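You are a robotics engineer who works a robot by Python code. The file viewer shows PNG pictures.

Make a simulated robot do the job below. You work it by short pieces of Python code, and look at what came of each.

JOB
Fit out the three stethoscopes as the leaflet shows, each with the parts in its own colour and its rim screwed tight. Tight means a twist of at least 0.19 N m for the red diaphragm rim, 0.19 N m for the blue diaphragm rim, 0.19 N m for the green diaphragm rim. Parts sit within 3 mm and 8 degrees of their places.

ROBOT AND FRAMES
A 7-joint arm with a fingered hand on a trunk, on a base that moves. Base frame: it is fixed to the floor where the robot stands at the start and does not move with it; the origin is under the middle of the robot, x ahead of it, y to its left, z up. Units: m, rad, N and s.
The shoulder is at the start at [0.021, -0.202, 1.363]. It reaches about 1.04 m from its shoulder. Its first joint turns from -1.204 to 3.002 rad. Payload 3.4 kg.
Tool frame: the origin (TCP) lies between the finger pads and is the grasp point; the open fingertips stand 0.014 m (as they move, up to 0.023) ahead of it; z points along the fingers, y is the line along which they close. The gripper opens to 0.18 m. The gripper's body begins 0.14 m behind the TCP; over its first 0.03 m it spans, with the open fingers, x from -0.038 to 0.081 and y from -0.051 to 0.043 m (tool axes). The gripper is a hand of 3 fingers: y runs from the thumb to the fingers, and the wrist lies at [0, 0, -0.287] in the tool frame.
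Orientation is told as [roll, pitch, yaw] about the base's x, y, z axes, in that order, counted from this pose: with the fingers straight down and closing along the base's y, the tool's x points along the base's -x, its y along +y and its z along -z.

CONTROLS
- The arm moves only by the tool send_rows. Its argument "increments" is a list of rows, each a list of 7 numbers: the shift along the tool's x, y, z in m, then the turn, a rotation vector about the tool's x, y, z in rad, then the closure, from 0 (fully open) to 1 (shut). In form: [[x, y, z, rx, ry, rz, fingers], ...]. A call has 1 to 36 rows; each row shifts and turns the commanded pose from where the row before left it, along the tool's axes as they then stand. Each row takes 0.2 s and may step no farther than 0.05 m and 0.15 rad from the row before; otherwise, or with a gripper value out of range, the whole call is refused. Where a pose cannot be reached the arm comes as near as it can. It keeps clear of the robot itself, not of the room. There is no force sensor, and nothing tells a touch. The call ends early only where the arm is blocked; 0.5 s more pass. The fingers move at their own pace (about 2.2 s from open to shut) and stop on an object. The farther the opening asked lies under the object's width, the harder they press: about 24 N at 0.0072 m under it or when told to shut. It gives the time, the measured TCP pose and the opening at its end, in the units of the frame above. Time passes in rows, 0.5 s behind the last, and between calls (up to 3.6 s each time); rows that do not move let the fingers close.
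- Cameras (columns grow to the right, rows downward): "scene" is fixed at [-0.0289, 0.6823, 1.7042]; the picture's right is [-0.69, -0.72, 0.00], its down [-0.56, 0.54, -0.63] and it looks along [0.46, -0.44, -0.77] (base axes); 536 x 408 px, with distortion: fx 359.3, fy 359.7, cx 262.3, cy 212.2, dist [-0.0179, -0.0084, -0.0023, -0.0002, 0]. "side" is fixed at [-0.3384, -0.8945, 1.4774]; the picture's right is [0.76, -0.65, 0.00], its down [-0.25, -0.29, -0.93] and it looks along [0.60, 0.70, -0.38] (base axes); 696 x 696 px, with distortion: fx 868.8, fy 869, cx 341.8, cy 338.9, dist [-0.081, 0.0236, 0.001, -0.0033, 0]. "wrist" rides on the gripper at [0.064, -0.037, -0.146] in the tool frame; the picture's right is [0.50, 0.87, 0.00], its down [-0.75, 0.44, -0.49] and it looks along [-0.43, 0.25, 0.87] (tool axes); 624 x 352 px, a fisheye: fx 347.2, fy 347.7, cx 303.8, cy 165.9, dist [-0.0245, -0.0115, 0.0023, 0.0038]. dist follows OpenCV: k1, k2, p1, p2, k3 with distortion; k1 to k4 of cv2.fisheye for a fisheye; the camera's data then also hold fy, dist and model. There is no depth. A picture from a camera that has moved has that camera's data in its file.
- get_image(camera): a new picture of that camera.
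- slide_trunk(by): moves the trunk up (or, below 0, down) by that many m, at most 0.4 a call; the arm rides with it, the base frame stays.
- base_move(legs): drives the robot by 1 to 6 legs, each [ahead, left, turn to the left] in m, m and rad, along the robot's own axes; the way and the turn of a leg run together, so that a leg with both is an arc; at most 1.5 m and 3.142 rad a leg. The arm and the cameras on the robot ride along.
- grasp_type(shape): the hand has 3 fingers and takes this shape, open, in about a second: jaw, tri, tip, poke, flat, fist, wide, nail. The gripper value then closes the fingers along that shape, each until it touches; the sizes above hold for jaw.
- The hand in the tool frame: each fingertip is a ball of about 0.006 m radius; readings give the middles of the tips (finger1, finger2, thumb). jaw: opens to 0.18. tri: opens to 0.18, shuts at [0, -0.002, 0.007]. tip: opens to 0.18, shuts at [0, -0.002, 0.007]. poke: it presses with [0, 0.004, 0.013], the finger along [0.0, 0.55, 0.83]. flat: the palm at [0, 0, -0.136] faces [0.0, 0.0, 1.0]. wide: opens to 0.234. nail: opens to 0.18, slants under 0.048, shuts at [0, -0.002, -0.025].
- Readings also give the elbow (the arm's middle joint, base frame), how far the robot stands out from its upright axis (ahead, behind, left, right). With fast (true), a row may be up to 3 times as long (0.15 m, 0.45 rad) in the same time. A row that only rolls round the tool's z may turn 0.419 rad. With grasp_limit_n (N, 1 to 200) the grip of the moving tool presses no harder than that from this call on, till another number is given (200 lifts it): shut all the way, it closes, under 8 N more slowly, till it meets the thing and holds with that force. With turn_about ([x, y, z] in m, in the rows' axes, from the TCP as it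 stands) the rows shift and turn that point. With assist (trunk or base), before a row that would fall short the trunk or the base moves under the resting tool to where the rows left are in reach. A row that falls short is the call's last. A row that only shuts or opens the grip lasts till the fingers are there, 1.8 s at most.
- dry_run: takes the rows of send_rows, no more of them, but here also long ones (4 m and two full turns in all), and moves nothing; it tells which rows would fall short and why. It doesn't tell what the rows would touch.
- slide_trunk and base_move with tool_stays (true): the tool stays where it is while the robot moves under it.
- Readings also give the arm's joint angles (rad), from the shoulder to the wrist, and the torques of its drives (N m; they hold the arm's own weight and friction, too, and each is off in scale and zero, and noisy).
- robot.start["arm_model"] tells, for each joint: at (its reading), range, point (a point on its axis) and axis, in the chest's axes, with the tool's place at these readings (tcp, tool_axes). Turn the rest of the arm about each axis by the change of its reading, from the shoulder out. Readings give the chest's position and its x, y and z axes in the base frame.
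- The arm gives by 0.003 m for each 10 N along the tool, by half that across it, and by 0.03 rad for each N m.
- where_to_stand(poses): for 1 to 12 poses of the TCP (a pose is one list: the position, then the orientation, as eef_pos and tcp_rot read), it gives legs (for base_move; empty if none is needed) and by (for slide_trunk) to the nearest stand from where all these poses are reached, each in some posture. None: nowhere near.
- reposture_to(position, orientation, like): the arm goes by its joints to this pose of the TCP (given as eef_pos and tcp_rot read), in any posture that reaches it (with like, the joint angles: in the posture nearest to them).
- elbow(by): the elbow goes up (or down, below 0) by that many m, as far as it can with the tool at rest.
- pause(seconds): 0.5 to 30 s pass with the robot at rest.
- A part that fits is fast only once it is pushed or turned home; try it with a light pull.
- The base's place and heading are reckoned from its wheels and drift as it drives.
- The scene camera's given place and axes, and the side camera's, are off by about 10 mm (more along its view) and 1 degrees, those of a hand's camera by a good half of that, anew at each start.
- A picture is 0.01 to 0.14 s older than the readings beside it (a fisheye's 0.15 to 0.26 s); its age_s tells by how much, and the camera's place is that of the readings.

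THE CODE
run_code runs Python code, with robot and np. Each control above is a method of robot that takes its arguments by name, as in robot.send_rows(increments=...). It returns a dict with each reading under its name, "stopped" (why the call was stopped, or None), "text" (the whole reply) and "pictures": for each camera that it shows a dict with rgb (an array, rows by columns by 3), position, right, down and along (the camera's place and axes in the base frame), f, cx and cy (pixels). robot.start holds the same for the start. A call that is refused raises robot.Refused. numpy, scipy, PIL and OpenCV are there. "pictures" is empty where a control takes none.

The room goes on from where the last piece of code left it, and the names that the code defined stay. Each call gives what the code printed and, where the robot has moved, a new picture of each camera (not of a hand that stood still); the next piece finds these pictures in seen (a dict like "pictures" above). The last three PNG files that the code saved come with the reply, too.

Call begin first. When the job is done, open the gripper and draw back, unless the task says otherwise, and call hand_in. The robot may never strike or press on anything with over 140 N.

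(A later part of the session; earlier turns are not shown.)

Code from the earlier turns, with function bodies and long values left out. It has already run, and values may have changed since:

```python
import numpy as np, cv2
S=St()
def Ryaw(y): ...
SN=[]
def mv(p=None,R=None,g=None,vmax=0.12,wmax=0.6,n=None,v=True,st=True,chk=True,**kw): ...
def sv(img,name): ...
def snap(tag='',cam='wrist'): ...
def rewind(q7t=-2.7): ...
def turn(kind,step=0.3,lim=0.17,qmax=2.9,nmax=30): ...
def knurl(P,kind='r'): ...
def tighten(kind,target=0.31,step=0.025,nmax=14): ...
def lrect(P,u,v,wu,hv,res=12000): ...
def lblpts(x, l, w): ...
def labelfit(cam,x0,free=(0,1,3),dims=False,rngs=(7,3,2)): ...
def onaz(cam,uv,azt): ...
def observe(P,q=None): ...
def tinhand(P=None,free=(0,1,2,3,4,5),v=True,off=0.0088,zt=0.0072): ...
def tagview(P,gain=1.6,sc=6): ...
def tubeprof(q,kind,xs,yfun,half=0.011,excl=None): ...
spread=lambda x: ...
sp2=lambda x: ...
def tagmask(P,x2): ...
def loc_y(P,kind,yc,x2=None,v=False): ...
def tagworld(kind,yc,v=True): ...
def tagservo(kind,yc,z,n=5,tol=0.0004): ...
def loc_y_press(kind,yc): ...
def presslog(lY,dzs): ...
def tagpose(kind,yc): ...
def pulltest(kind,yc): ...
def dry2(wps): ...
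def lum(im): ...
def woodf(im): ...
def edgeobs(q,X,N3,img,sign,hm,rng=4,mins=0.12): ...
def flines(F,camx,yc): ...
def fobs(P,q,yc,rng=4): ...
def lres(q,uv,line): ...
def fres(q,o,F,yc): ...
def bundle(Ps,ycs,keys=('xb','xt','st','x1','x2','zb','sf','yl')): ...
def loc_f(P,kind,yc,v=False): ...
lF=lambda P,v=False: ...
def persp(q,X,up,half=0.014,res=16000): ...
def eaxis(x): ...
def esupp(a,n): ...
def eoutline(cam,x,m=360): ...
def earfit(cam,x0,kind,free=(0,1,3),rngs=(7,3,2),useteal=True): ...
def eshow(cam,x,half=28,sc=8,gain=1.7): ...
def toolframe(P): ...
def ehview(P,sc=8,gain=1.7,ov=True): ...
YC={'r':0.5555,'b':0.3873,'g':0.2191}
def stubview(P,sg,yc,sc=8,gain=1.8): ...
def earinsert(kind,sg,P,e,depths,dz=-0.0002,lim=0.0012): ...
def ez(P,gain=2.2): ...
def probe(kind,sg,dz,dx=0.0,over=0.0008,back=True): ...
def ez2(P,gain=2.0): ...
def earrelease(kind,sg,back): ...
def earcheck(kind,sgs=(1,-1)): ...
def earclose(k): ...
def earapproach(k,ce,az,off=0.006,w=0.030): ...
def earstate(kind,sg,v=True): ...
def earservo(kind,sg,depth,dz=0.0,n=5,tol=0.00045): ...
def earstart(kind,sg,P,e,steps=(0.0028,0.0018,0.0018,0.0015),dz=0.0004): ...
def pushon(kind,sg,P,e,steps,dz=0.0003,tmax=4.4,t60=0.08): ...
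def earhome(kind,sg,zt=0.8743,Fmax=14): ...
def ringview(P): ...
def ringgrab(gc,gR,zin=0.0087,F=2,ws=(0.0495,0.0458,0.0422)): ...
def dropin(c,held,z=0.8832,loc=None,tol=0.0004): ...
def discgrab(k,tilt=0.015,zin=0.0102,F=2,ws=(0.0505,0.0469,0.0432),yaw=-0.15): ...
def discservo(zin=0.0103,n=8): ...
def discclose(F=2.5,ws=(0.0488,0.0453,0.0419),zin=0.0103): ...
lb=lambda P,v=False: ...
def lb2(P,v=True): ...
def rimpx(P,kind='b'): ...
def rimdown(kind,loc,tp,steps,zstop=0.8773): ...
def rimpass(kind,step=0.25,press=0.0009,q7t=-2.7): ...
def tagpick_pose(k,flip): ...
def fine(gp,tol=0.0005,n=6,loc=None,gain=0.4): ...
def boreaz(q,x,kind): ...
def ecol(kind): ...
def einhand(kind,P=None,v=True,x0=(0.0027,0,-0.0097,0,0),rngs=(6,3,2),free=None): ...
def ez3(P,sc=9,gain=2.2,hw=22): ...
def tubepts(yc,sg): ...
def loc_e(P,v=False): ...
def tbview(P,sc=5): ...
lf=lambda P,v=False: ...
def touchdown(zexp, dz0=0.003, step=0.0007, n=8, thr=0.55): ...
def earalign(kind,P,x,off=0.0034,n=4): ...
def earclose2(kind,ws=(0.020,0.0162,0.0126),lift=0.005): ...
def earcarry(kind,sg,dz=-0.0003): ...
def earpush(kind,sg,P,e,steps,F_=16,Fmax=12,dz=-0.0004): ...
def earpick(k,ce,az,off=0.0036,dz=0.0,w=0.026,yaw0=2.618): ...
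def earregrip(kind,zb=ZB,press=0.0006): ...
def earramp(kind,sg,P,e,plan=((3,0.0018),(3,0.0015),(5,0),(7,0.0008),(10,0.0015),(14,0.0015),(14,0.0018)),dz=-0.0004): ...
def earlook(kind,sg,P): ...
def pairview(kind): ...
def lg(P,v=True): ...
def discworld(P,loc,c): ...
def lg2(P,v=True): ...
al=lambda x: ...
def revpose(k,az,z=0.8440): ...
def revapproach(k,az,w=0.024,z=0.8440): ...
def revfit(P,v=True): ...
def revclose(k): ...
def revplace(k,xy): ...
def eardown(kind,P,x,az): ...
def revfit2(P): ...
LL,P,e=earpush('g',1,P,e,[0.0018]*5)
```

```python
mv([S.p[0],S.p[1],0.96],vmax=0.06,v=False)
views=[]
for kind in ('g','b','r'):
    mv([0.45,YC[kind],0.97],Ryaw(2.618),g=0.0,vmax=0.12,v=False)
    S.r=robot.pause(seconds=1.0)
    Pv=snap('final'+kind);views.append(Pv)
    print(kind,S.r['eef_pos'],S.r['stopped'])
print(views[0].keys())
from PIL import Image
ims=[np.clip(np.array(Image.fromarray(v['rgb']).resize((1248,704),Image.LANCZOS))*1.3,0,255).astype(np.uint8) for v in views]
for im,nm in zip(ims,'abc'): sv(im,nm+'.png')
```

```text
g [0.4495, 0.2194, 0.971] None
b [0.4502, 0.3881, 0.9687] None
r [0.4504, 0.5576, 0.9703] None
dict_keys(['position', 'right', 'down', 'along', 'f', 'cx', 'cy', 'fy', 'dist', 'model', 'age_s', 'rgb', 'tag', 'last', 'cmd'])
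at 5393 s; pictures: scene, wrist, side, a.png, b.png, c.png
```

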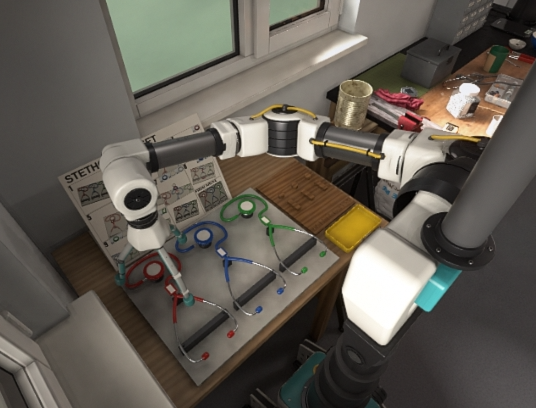

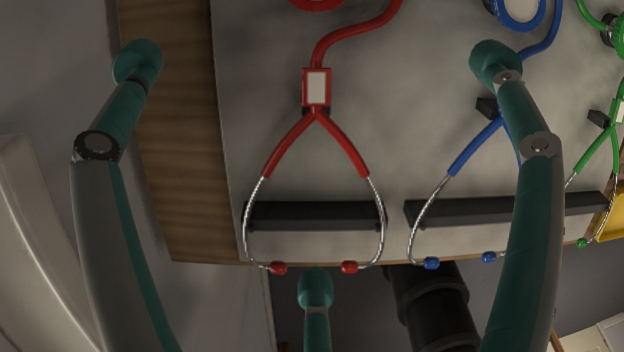

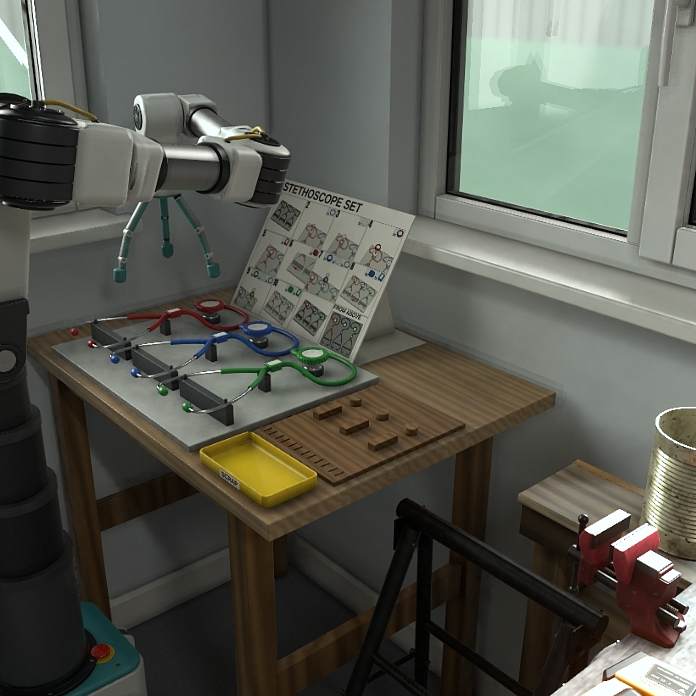

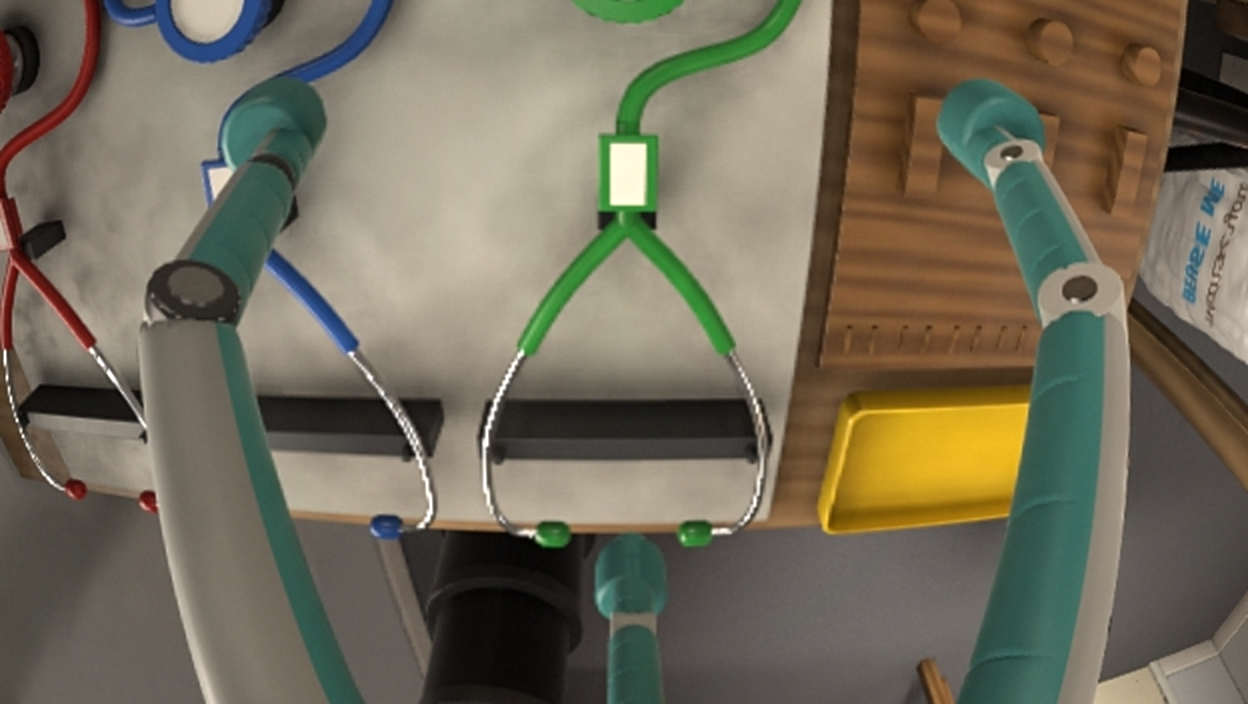

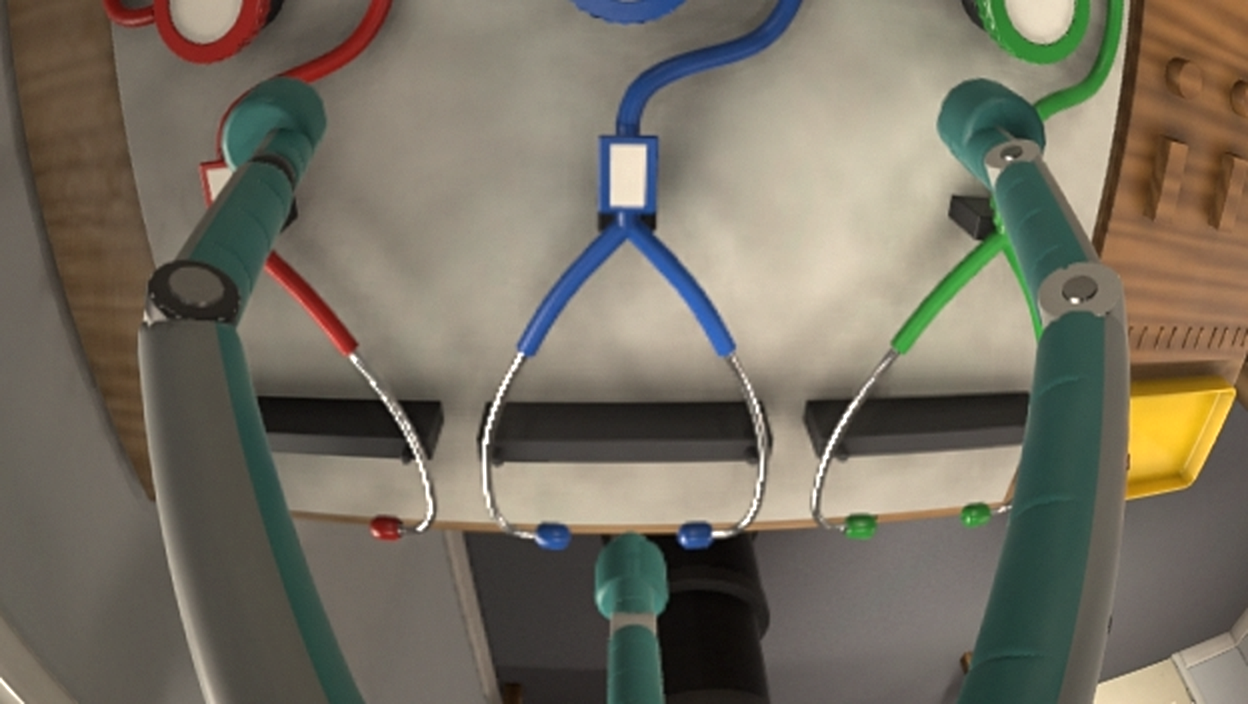

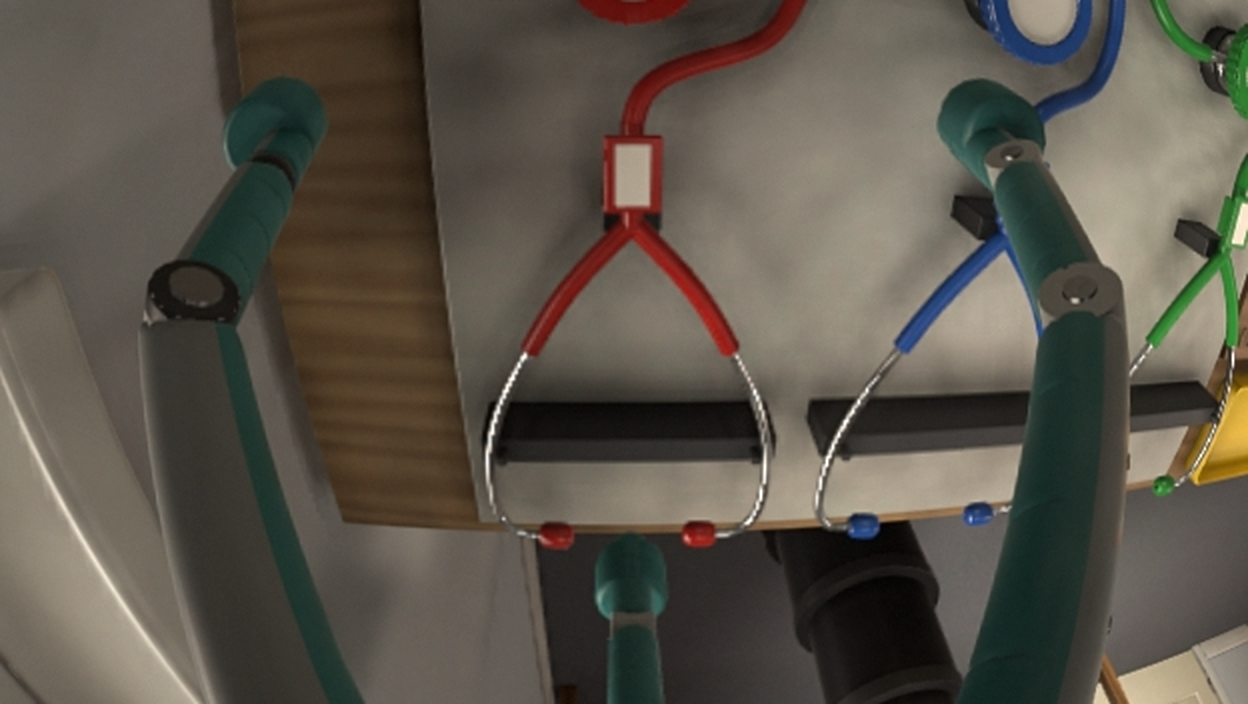

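```python
mv([0.40,0.39,1.02],Ryaw(2.618),g=0.0,vmax=0.12,v=False)
mv([0.36,0.22,1.05],Ryaw(2.618),g=0.0,vmax=0.12,v=False)
S.r=robot.pause(seconds=3)
print(S.r['eef_pos'],S.r['gripper_width'],S.r['stopped'])
sc=robot.get_image(camera='scene')['pictures']['scene']['rgb'];sd=robot.get_image(camera='side')['pictures']['side']['rgb']
sv(np.array(Image.fromarray(sc[100:395,45:400]).resize((1420,1180),Image.LANCZOS)),'a.png')
sv(np.array(Image.fromarray(sd[280:500,40:480]).resize((1760,880),Image.LANCZOS)),'b.png')
print([(i,p_['tag']) for i,p_ in enumerate(SN[:60])])
import os;print([f for f in os.listdir('.') if f.endswith('.png')][:60])
```

```text
[0.3603, 0.2195, 1.0512] 0.1795 None
[(0, 't'), (1, 't'), (2, 'leaf'), (3, 'leaf'), (4, 'leaf'), (5, 'leaf'), (6, 'leaf'), (7, 'leaf'), (8, 'cal'), (9, 'cal'), (10, 'cal'), (11, 'cal'), (12, 'cal'), (13, 'cal'), (14, 'cal'), (15, 'cal'), (16, 'cal'), (17, 'cal'), (18, 'cal'), (19, 'cal'), (20, 'cal'), (21, 'cal'), (22, 'jaw'), (23, 'jaw'), (24, 'jaw'), (25, 'jaw'), (26, 'jaw'), (27, 'jaw'), (28, 'jaw'), (29, 'jaw'), (30, 'jaw'), (31, 'jaw'), (32, 'jaw'), (33, 'jaw'), (34, 'jaw'), (35, 'jaw'), (36, 'jaw'), (37, 'jaw'), (38, 'jaw'), (39, 'jaw'), (40, 'nail'), (41, 'nail'), (42, 'nail'), (43, 'nail'), (44, 'nail'), (45, 'nail'), (46, 'nail'), (47, 'nail'), (48, 'nail'), (49, 'nail'), (50, 'nail'), (51, 'nail'), (52, 'tip'), (53, 'tip'), (54, 'tip'), (55, 'tri'), (56, 'tri'), (57, 'tri'), (58, 'sur'), (59, 'sur')]
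['a.png', 'c.png', 'b.png']
at 5405 s; pictures: scene, wrist, side, a.png, b.png
```

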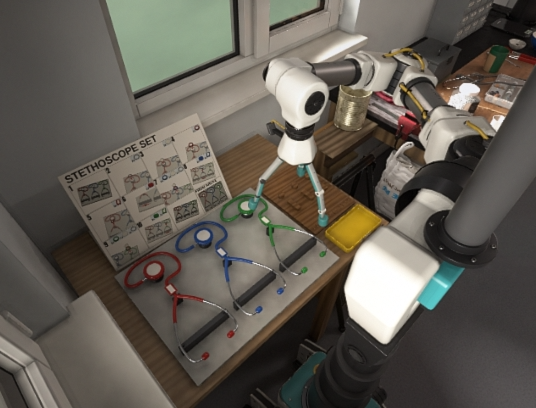

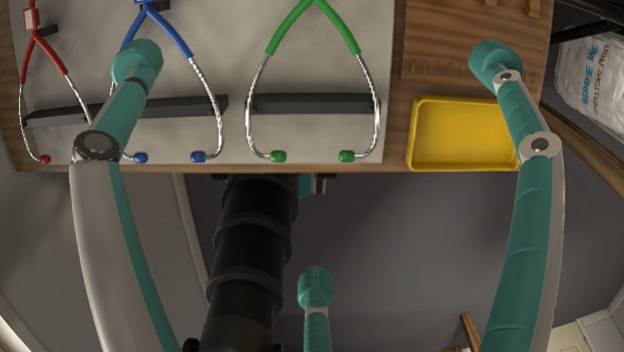

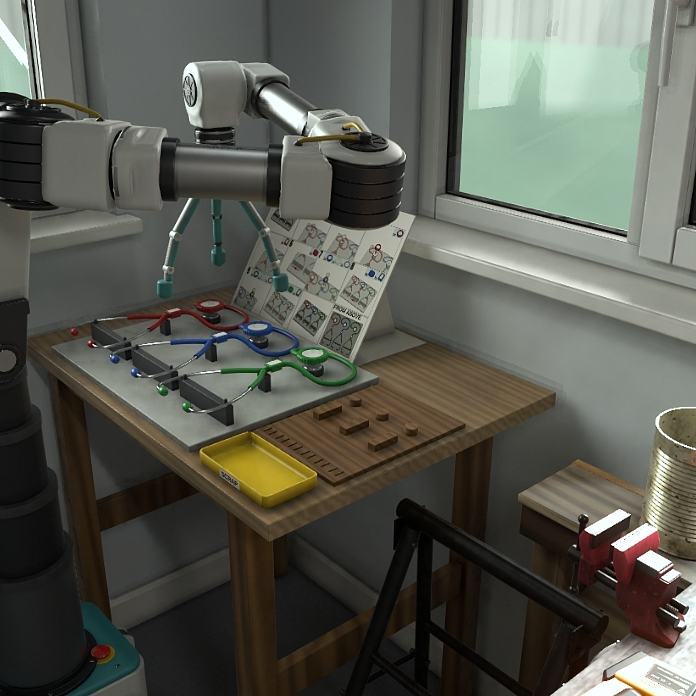

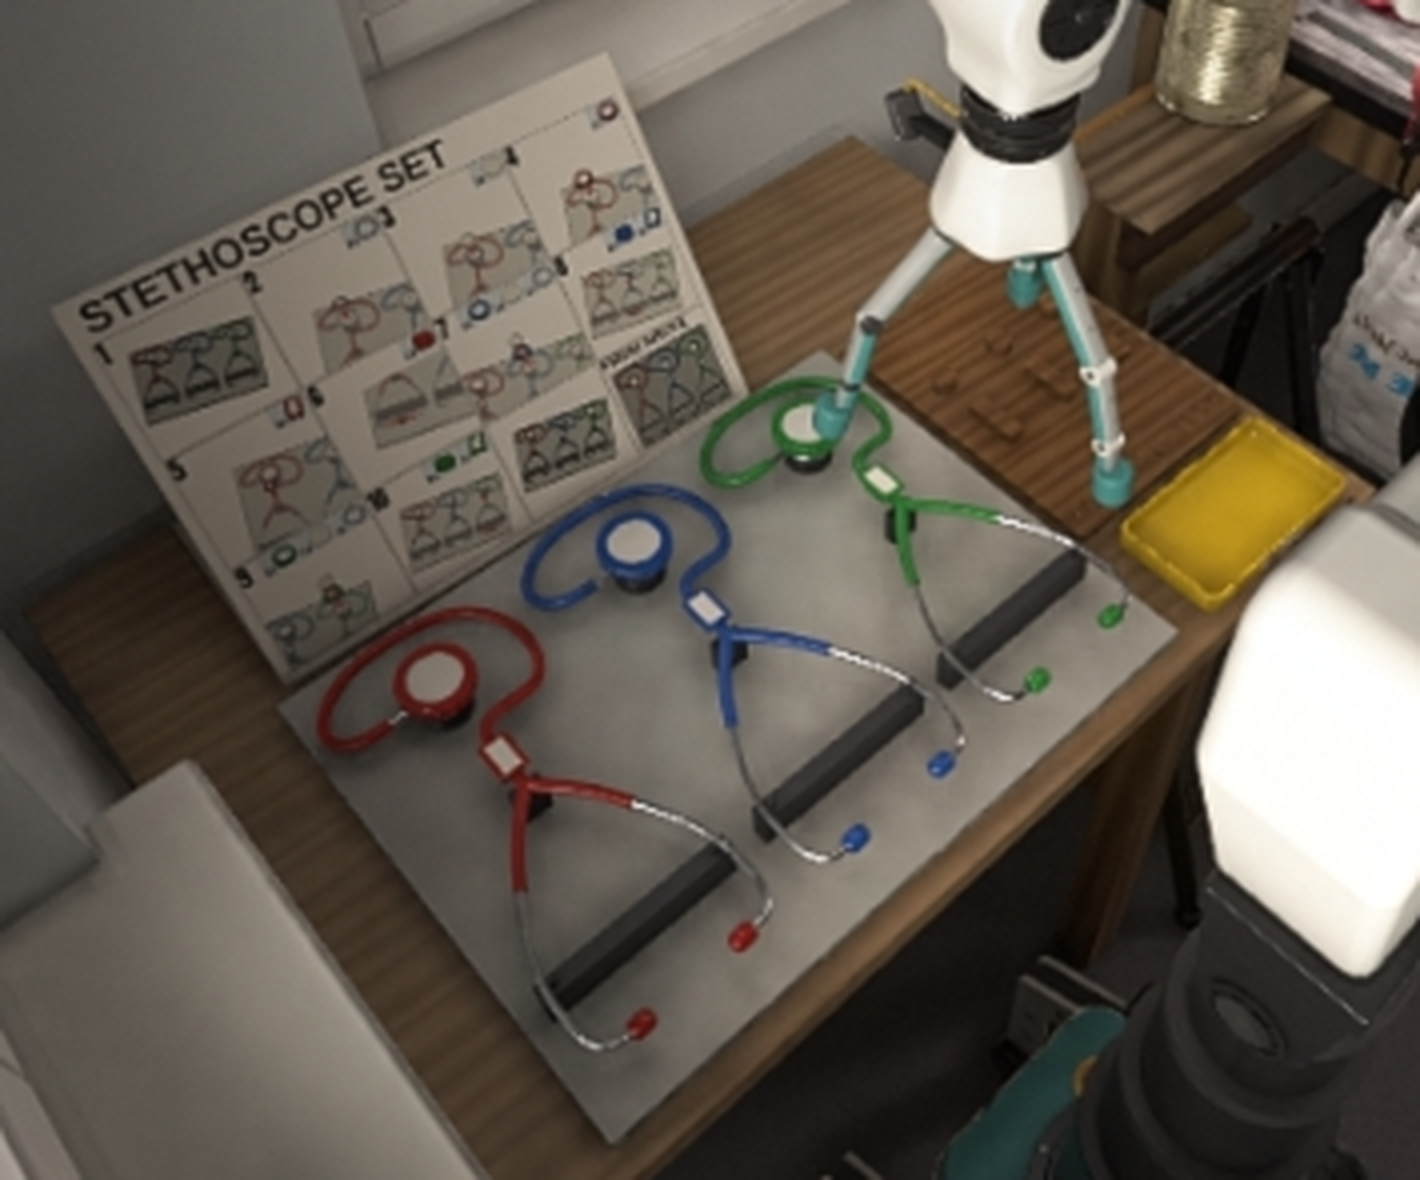

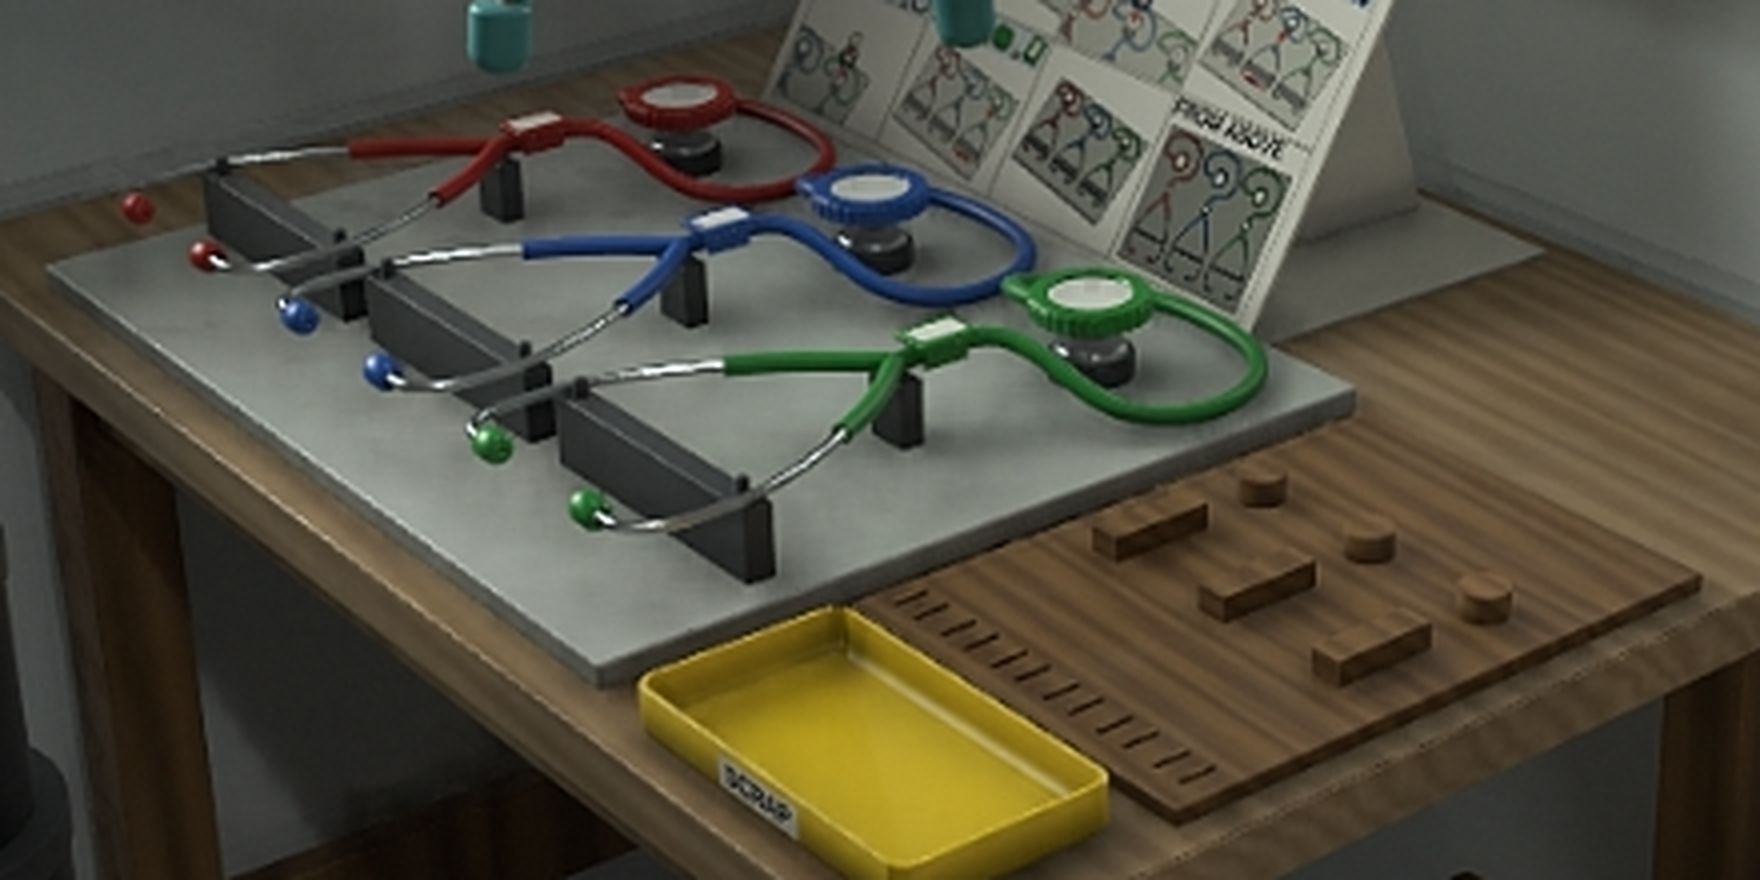

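Request:
hand_in()

```text
Handed in.
```

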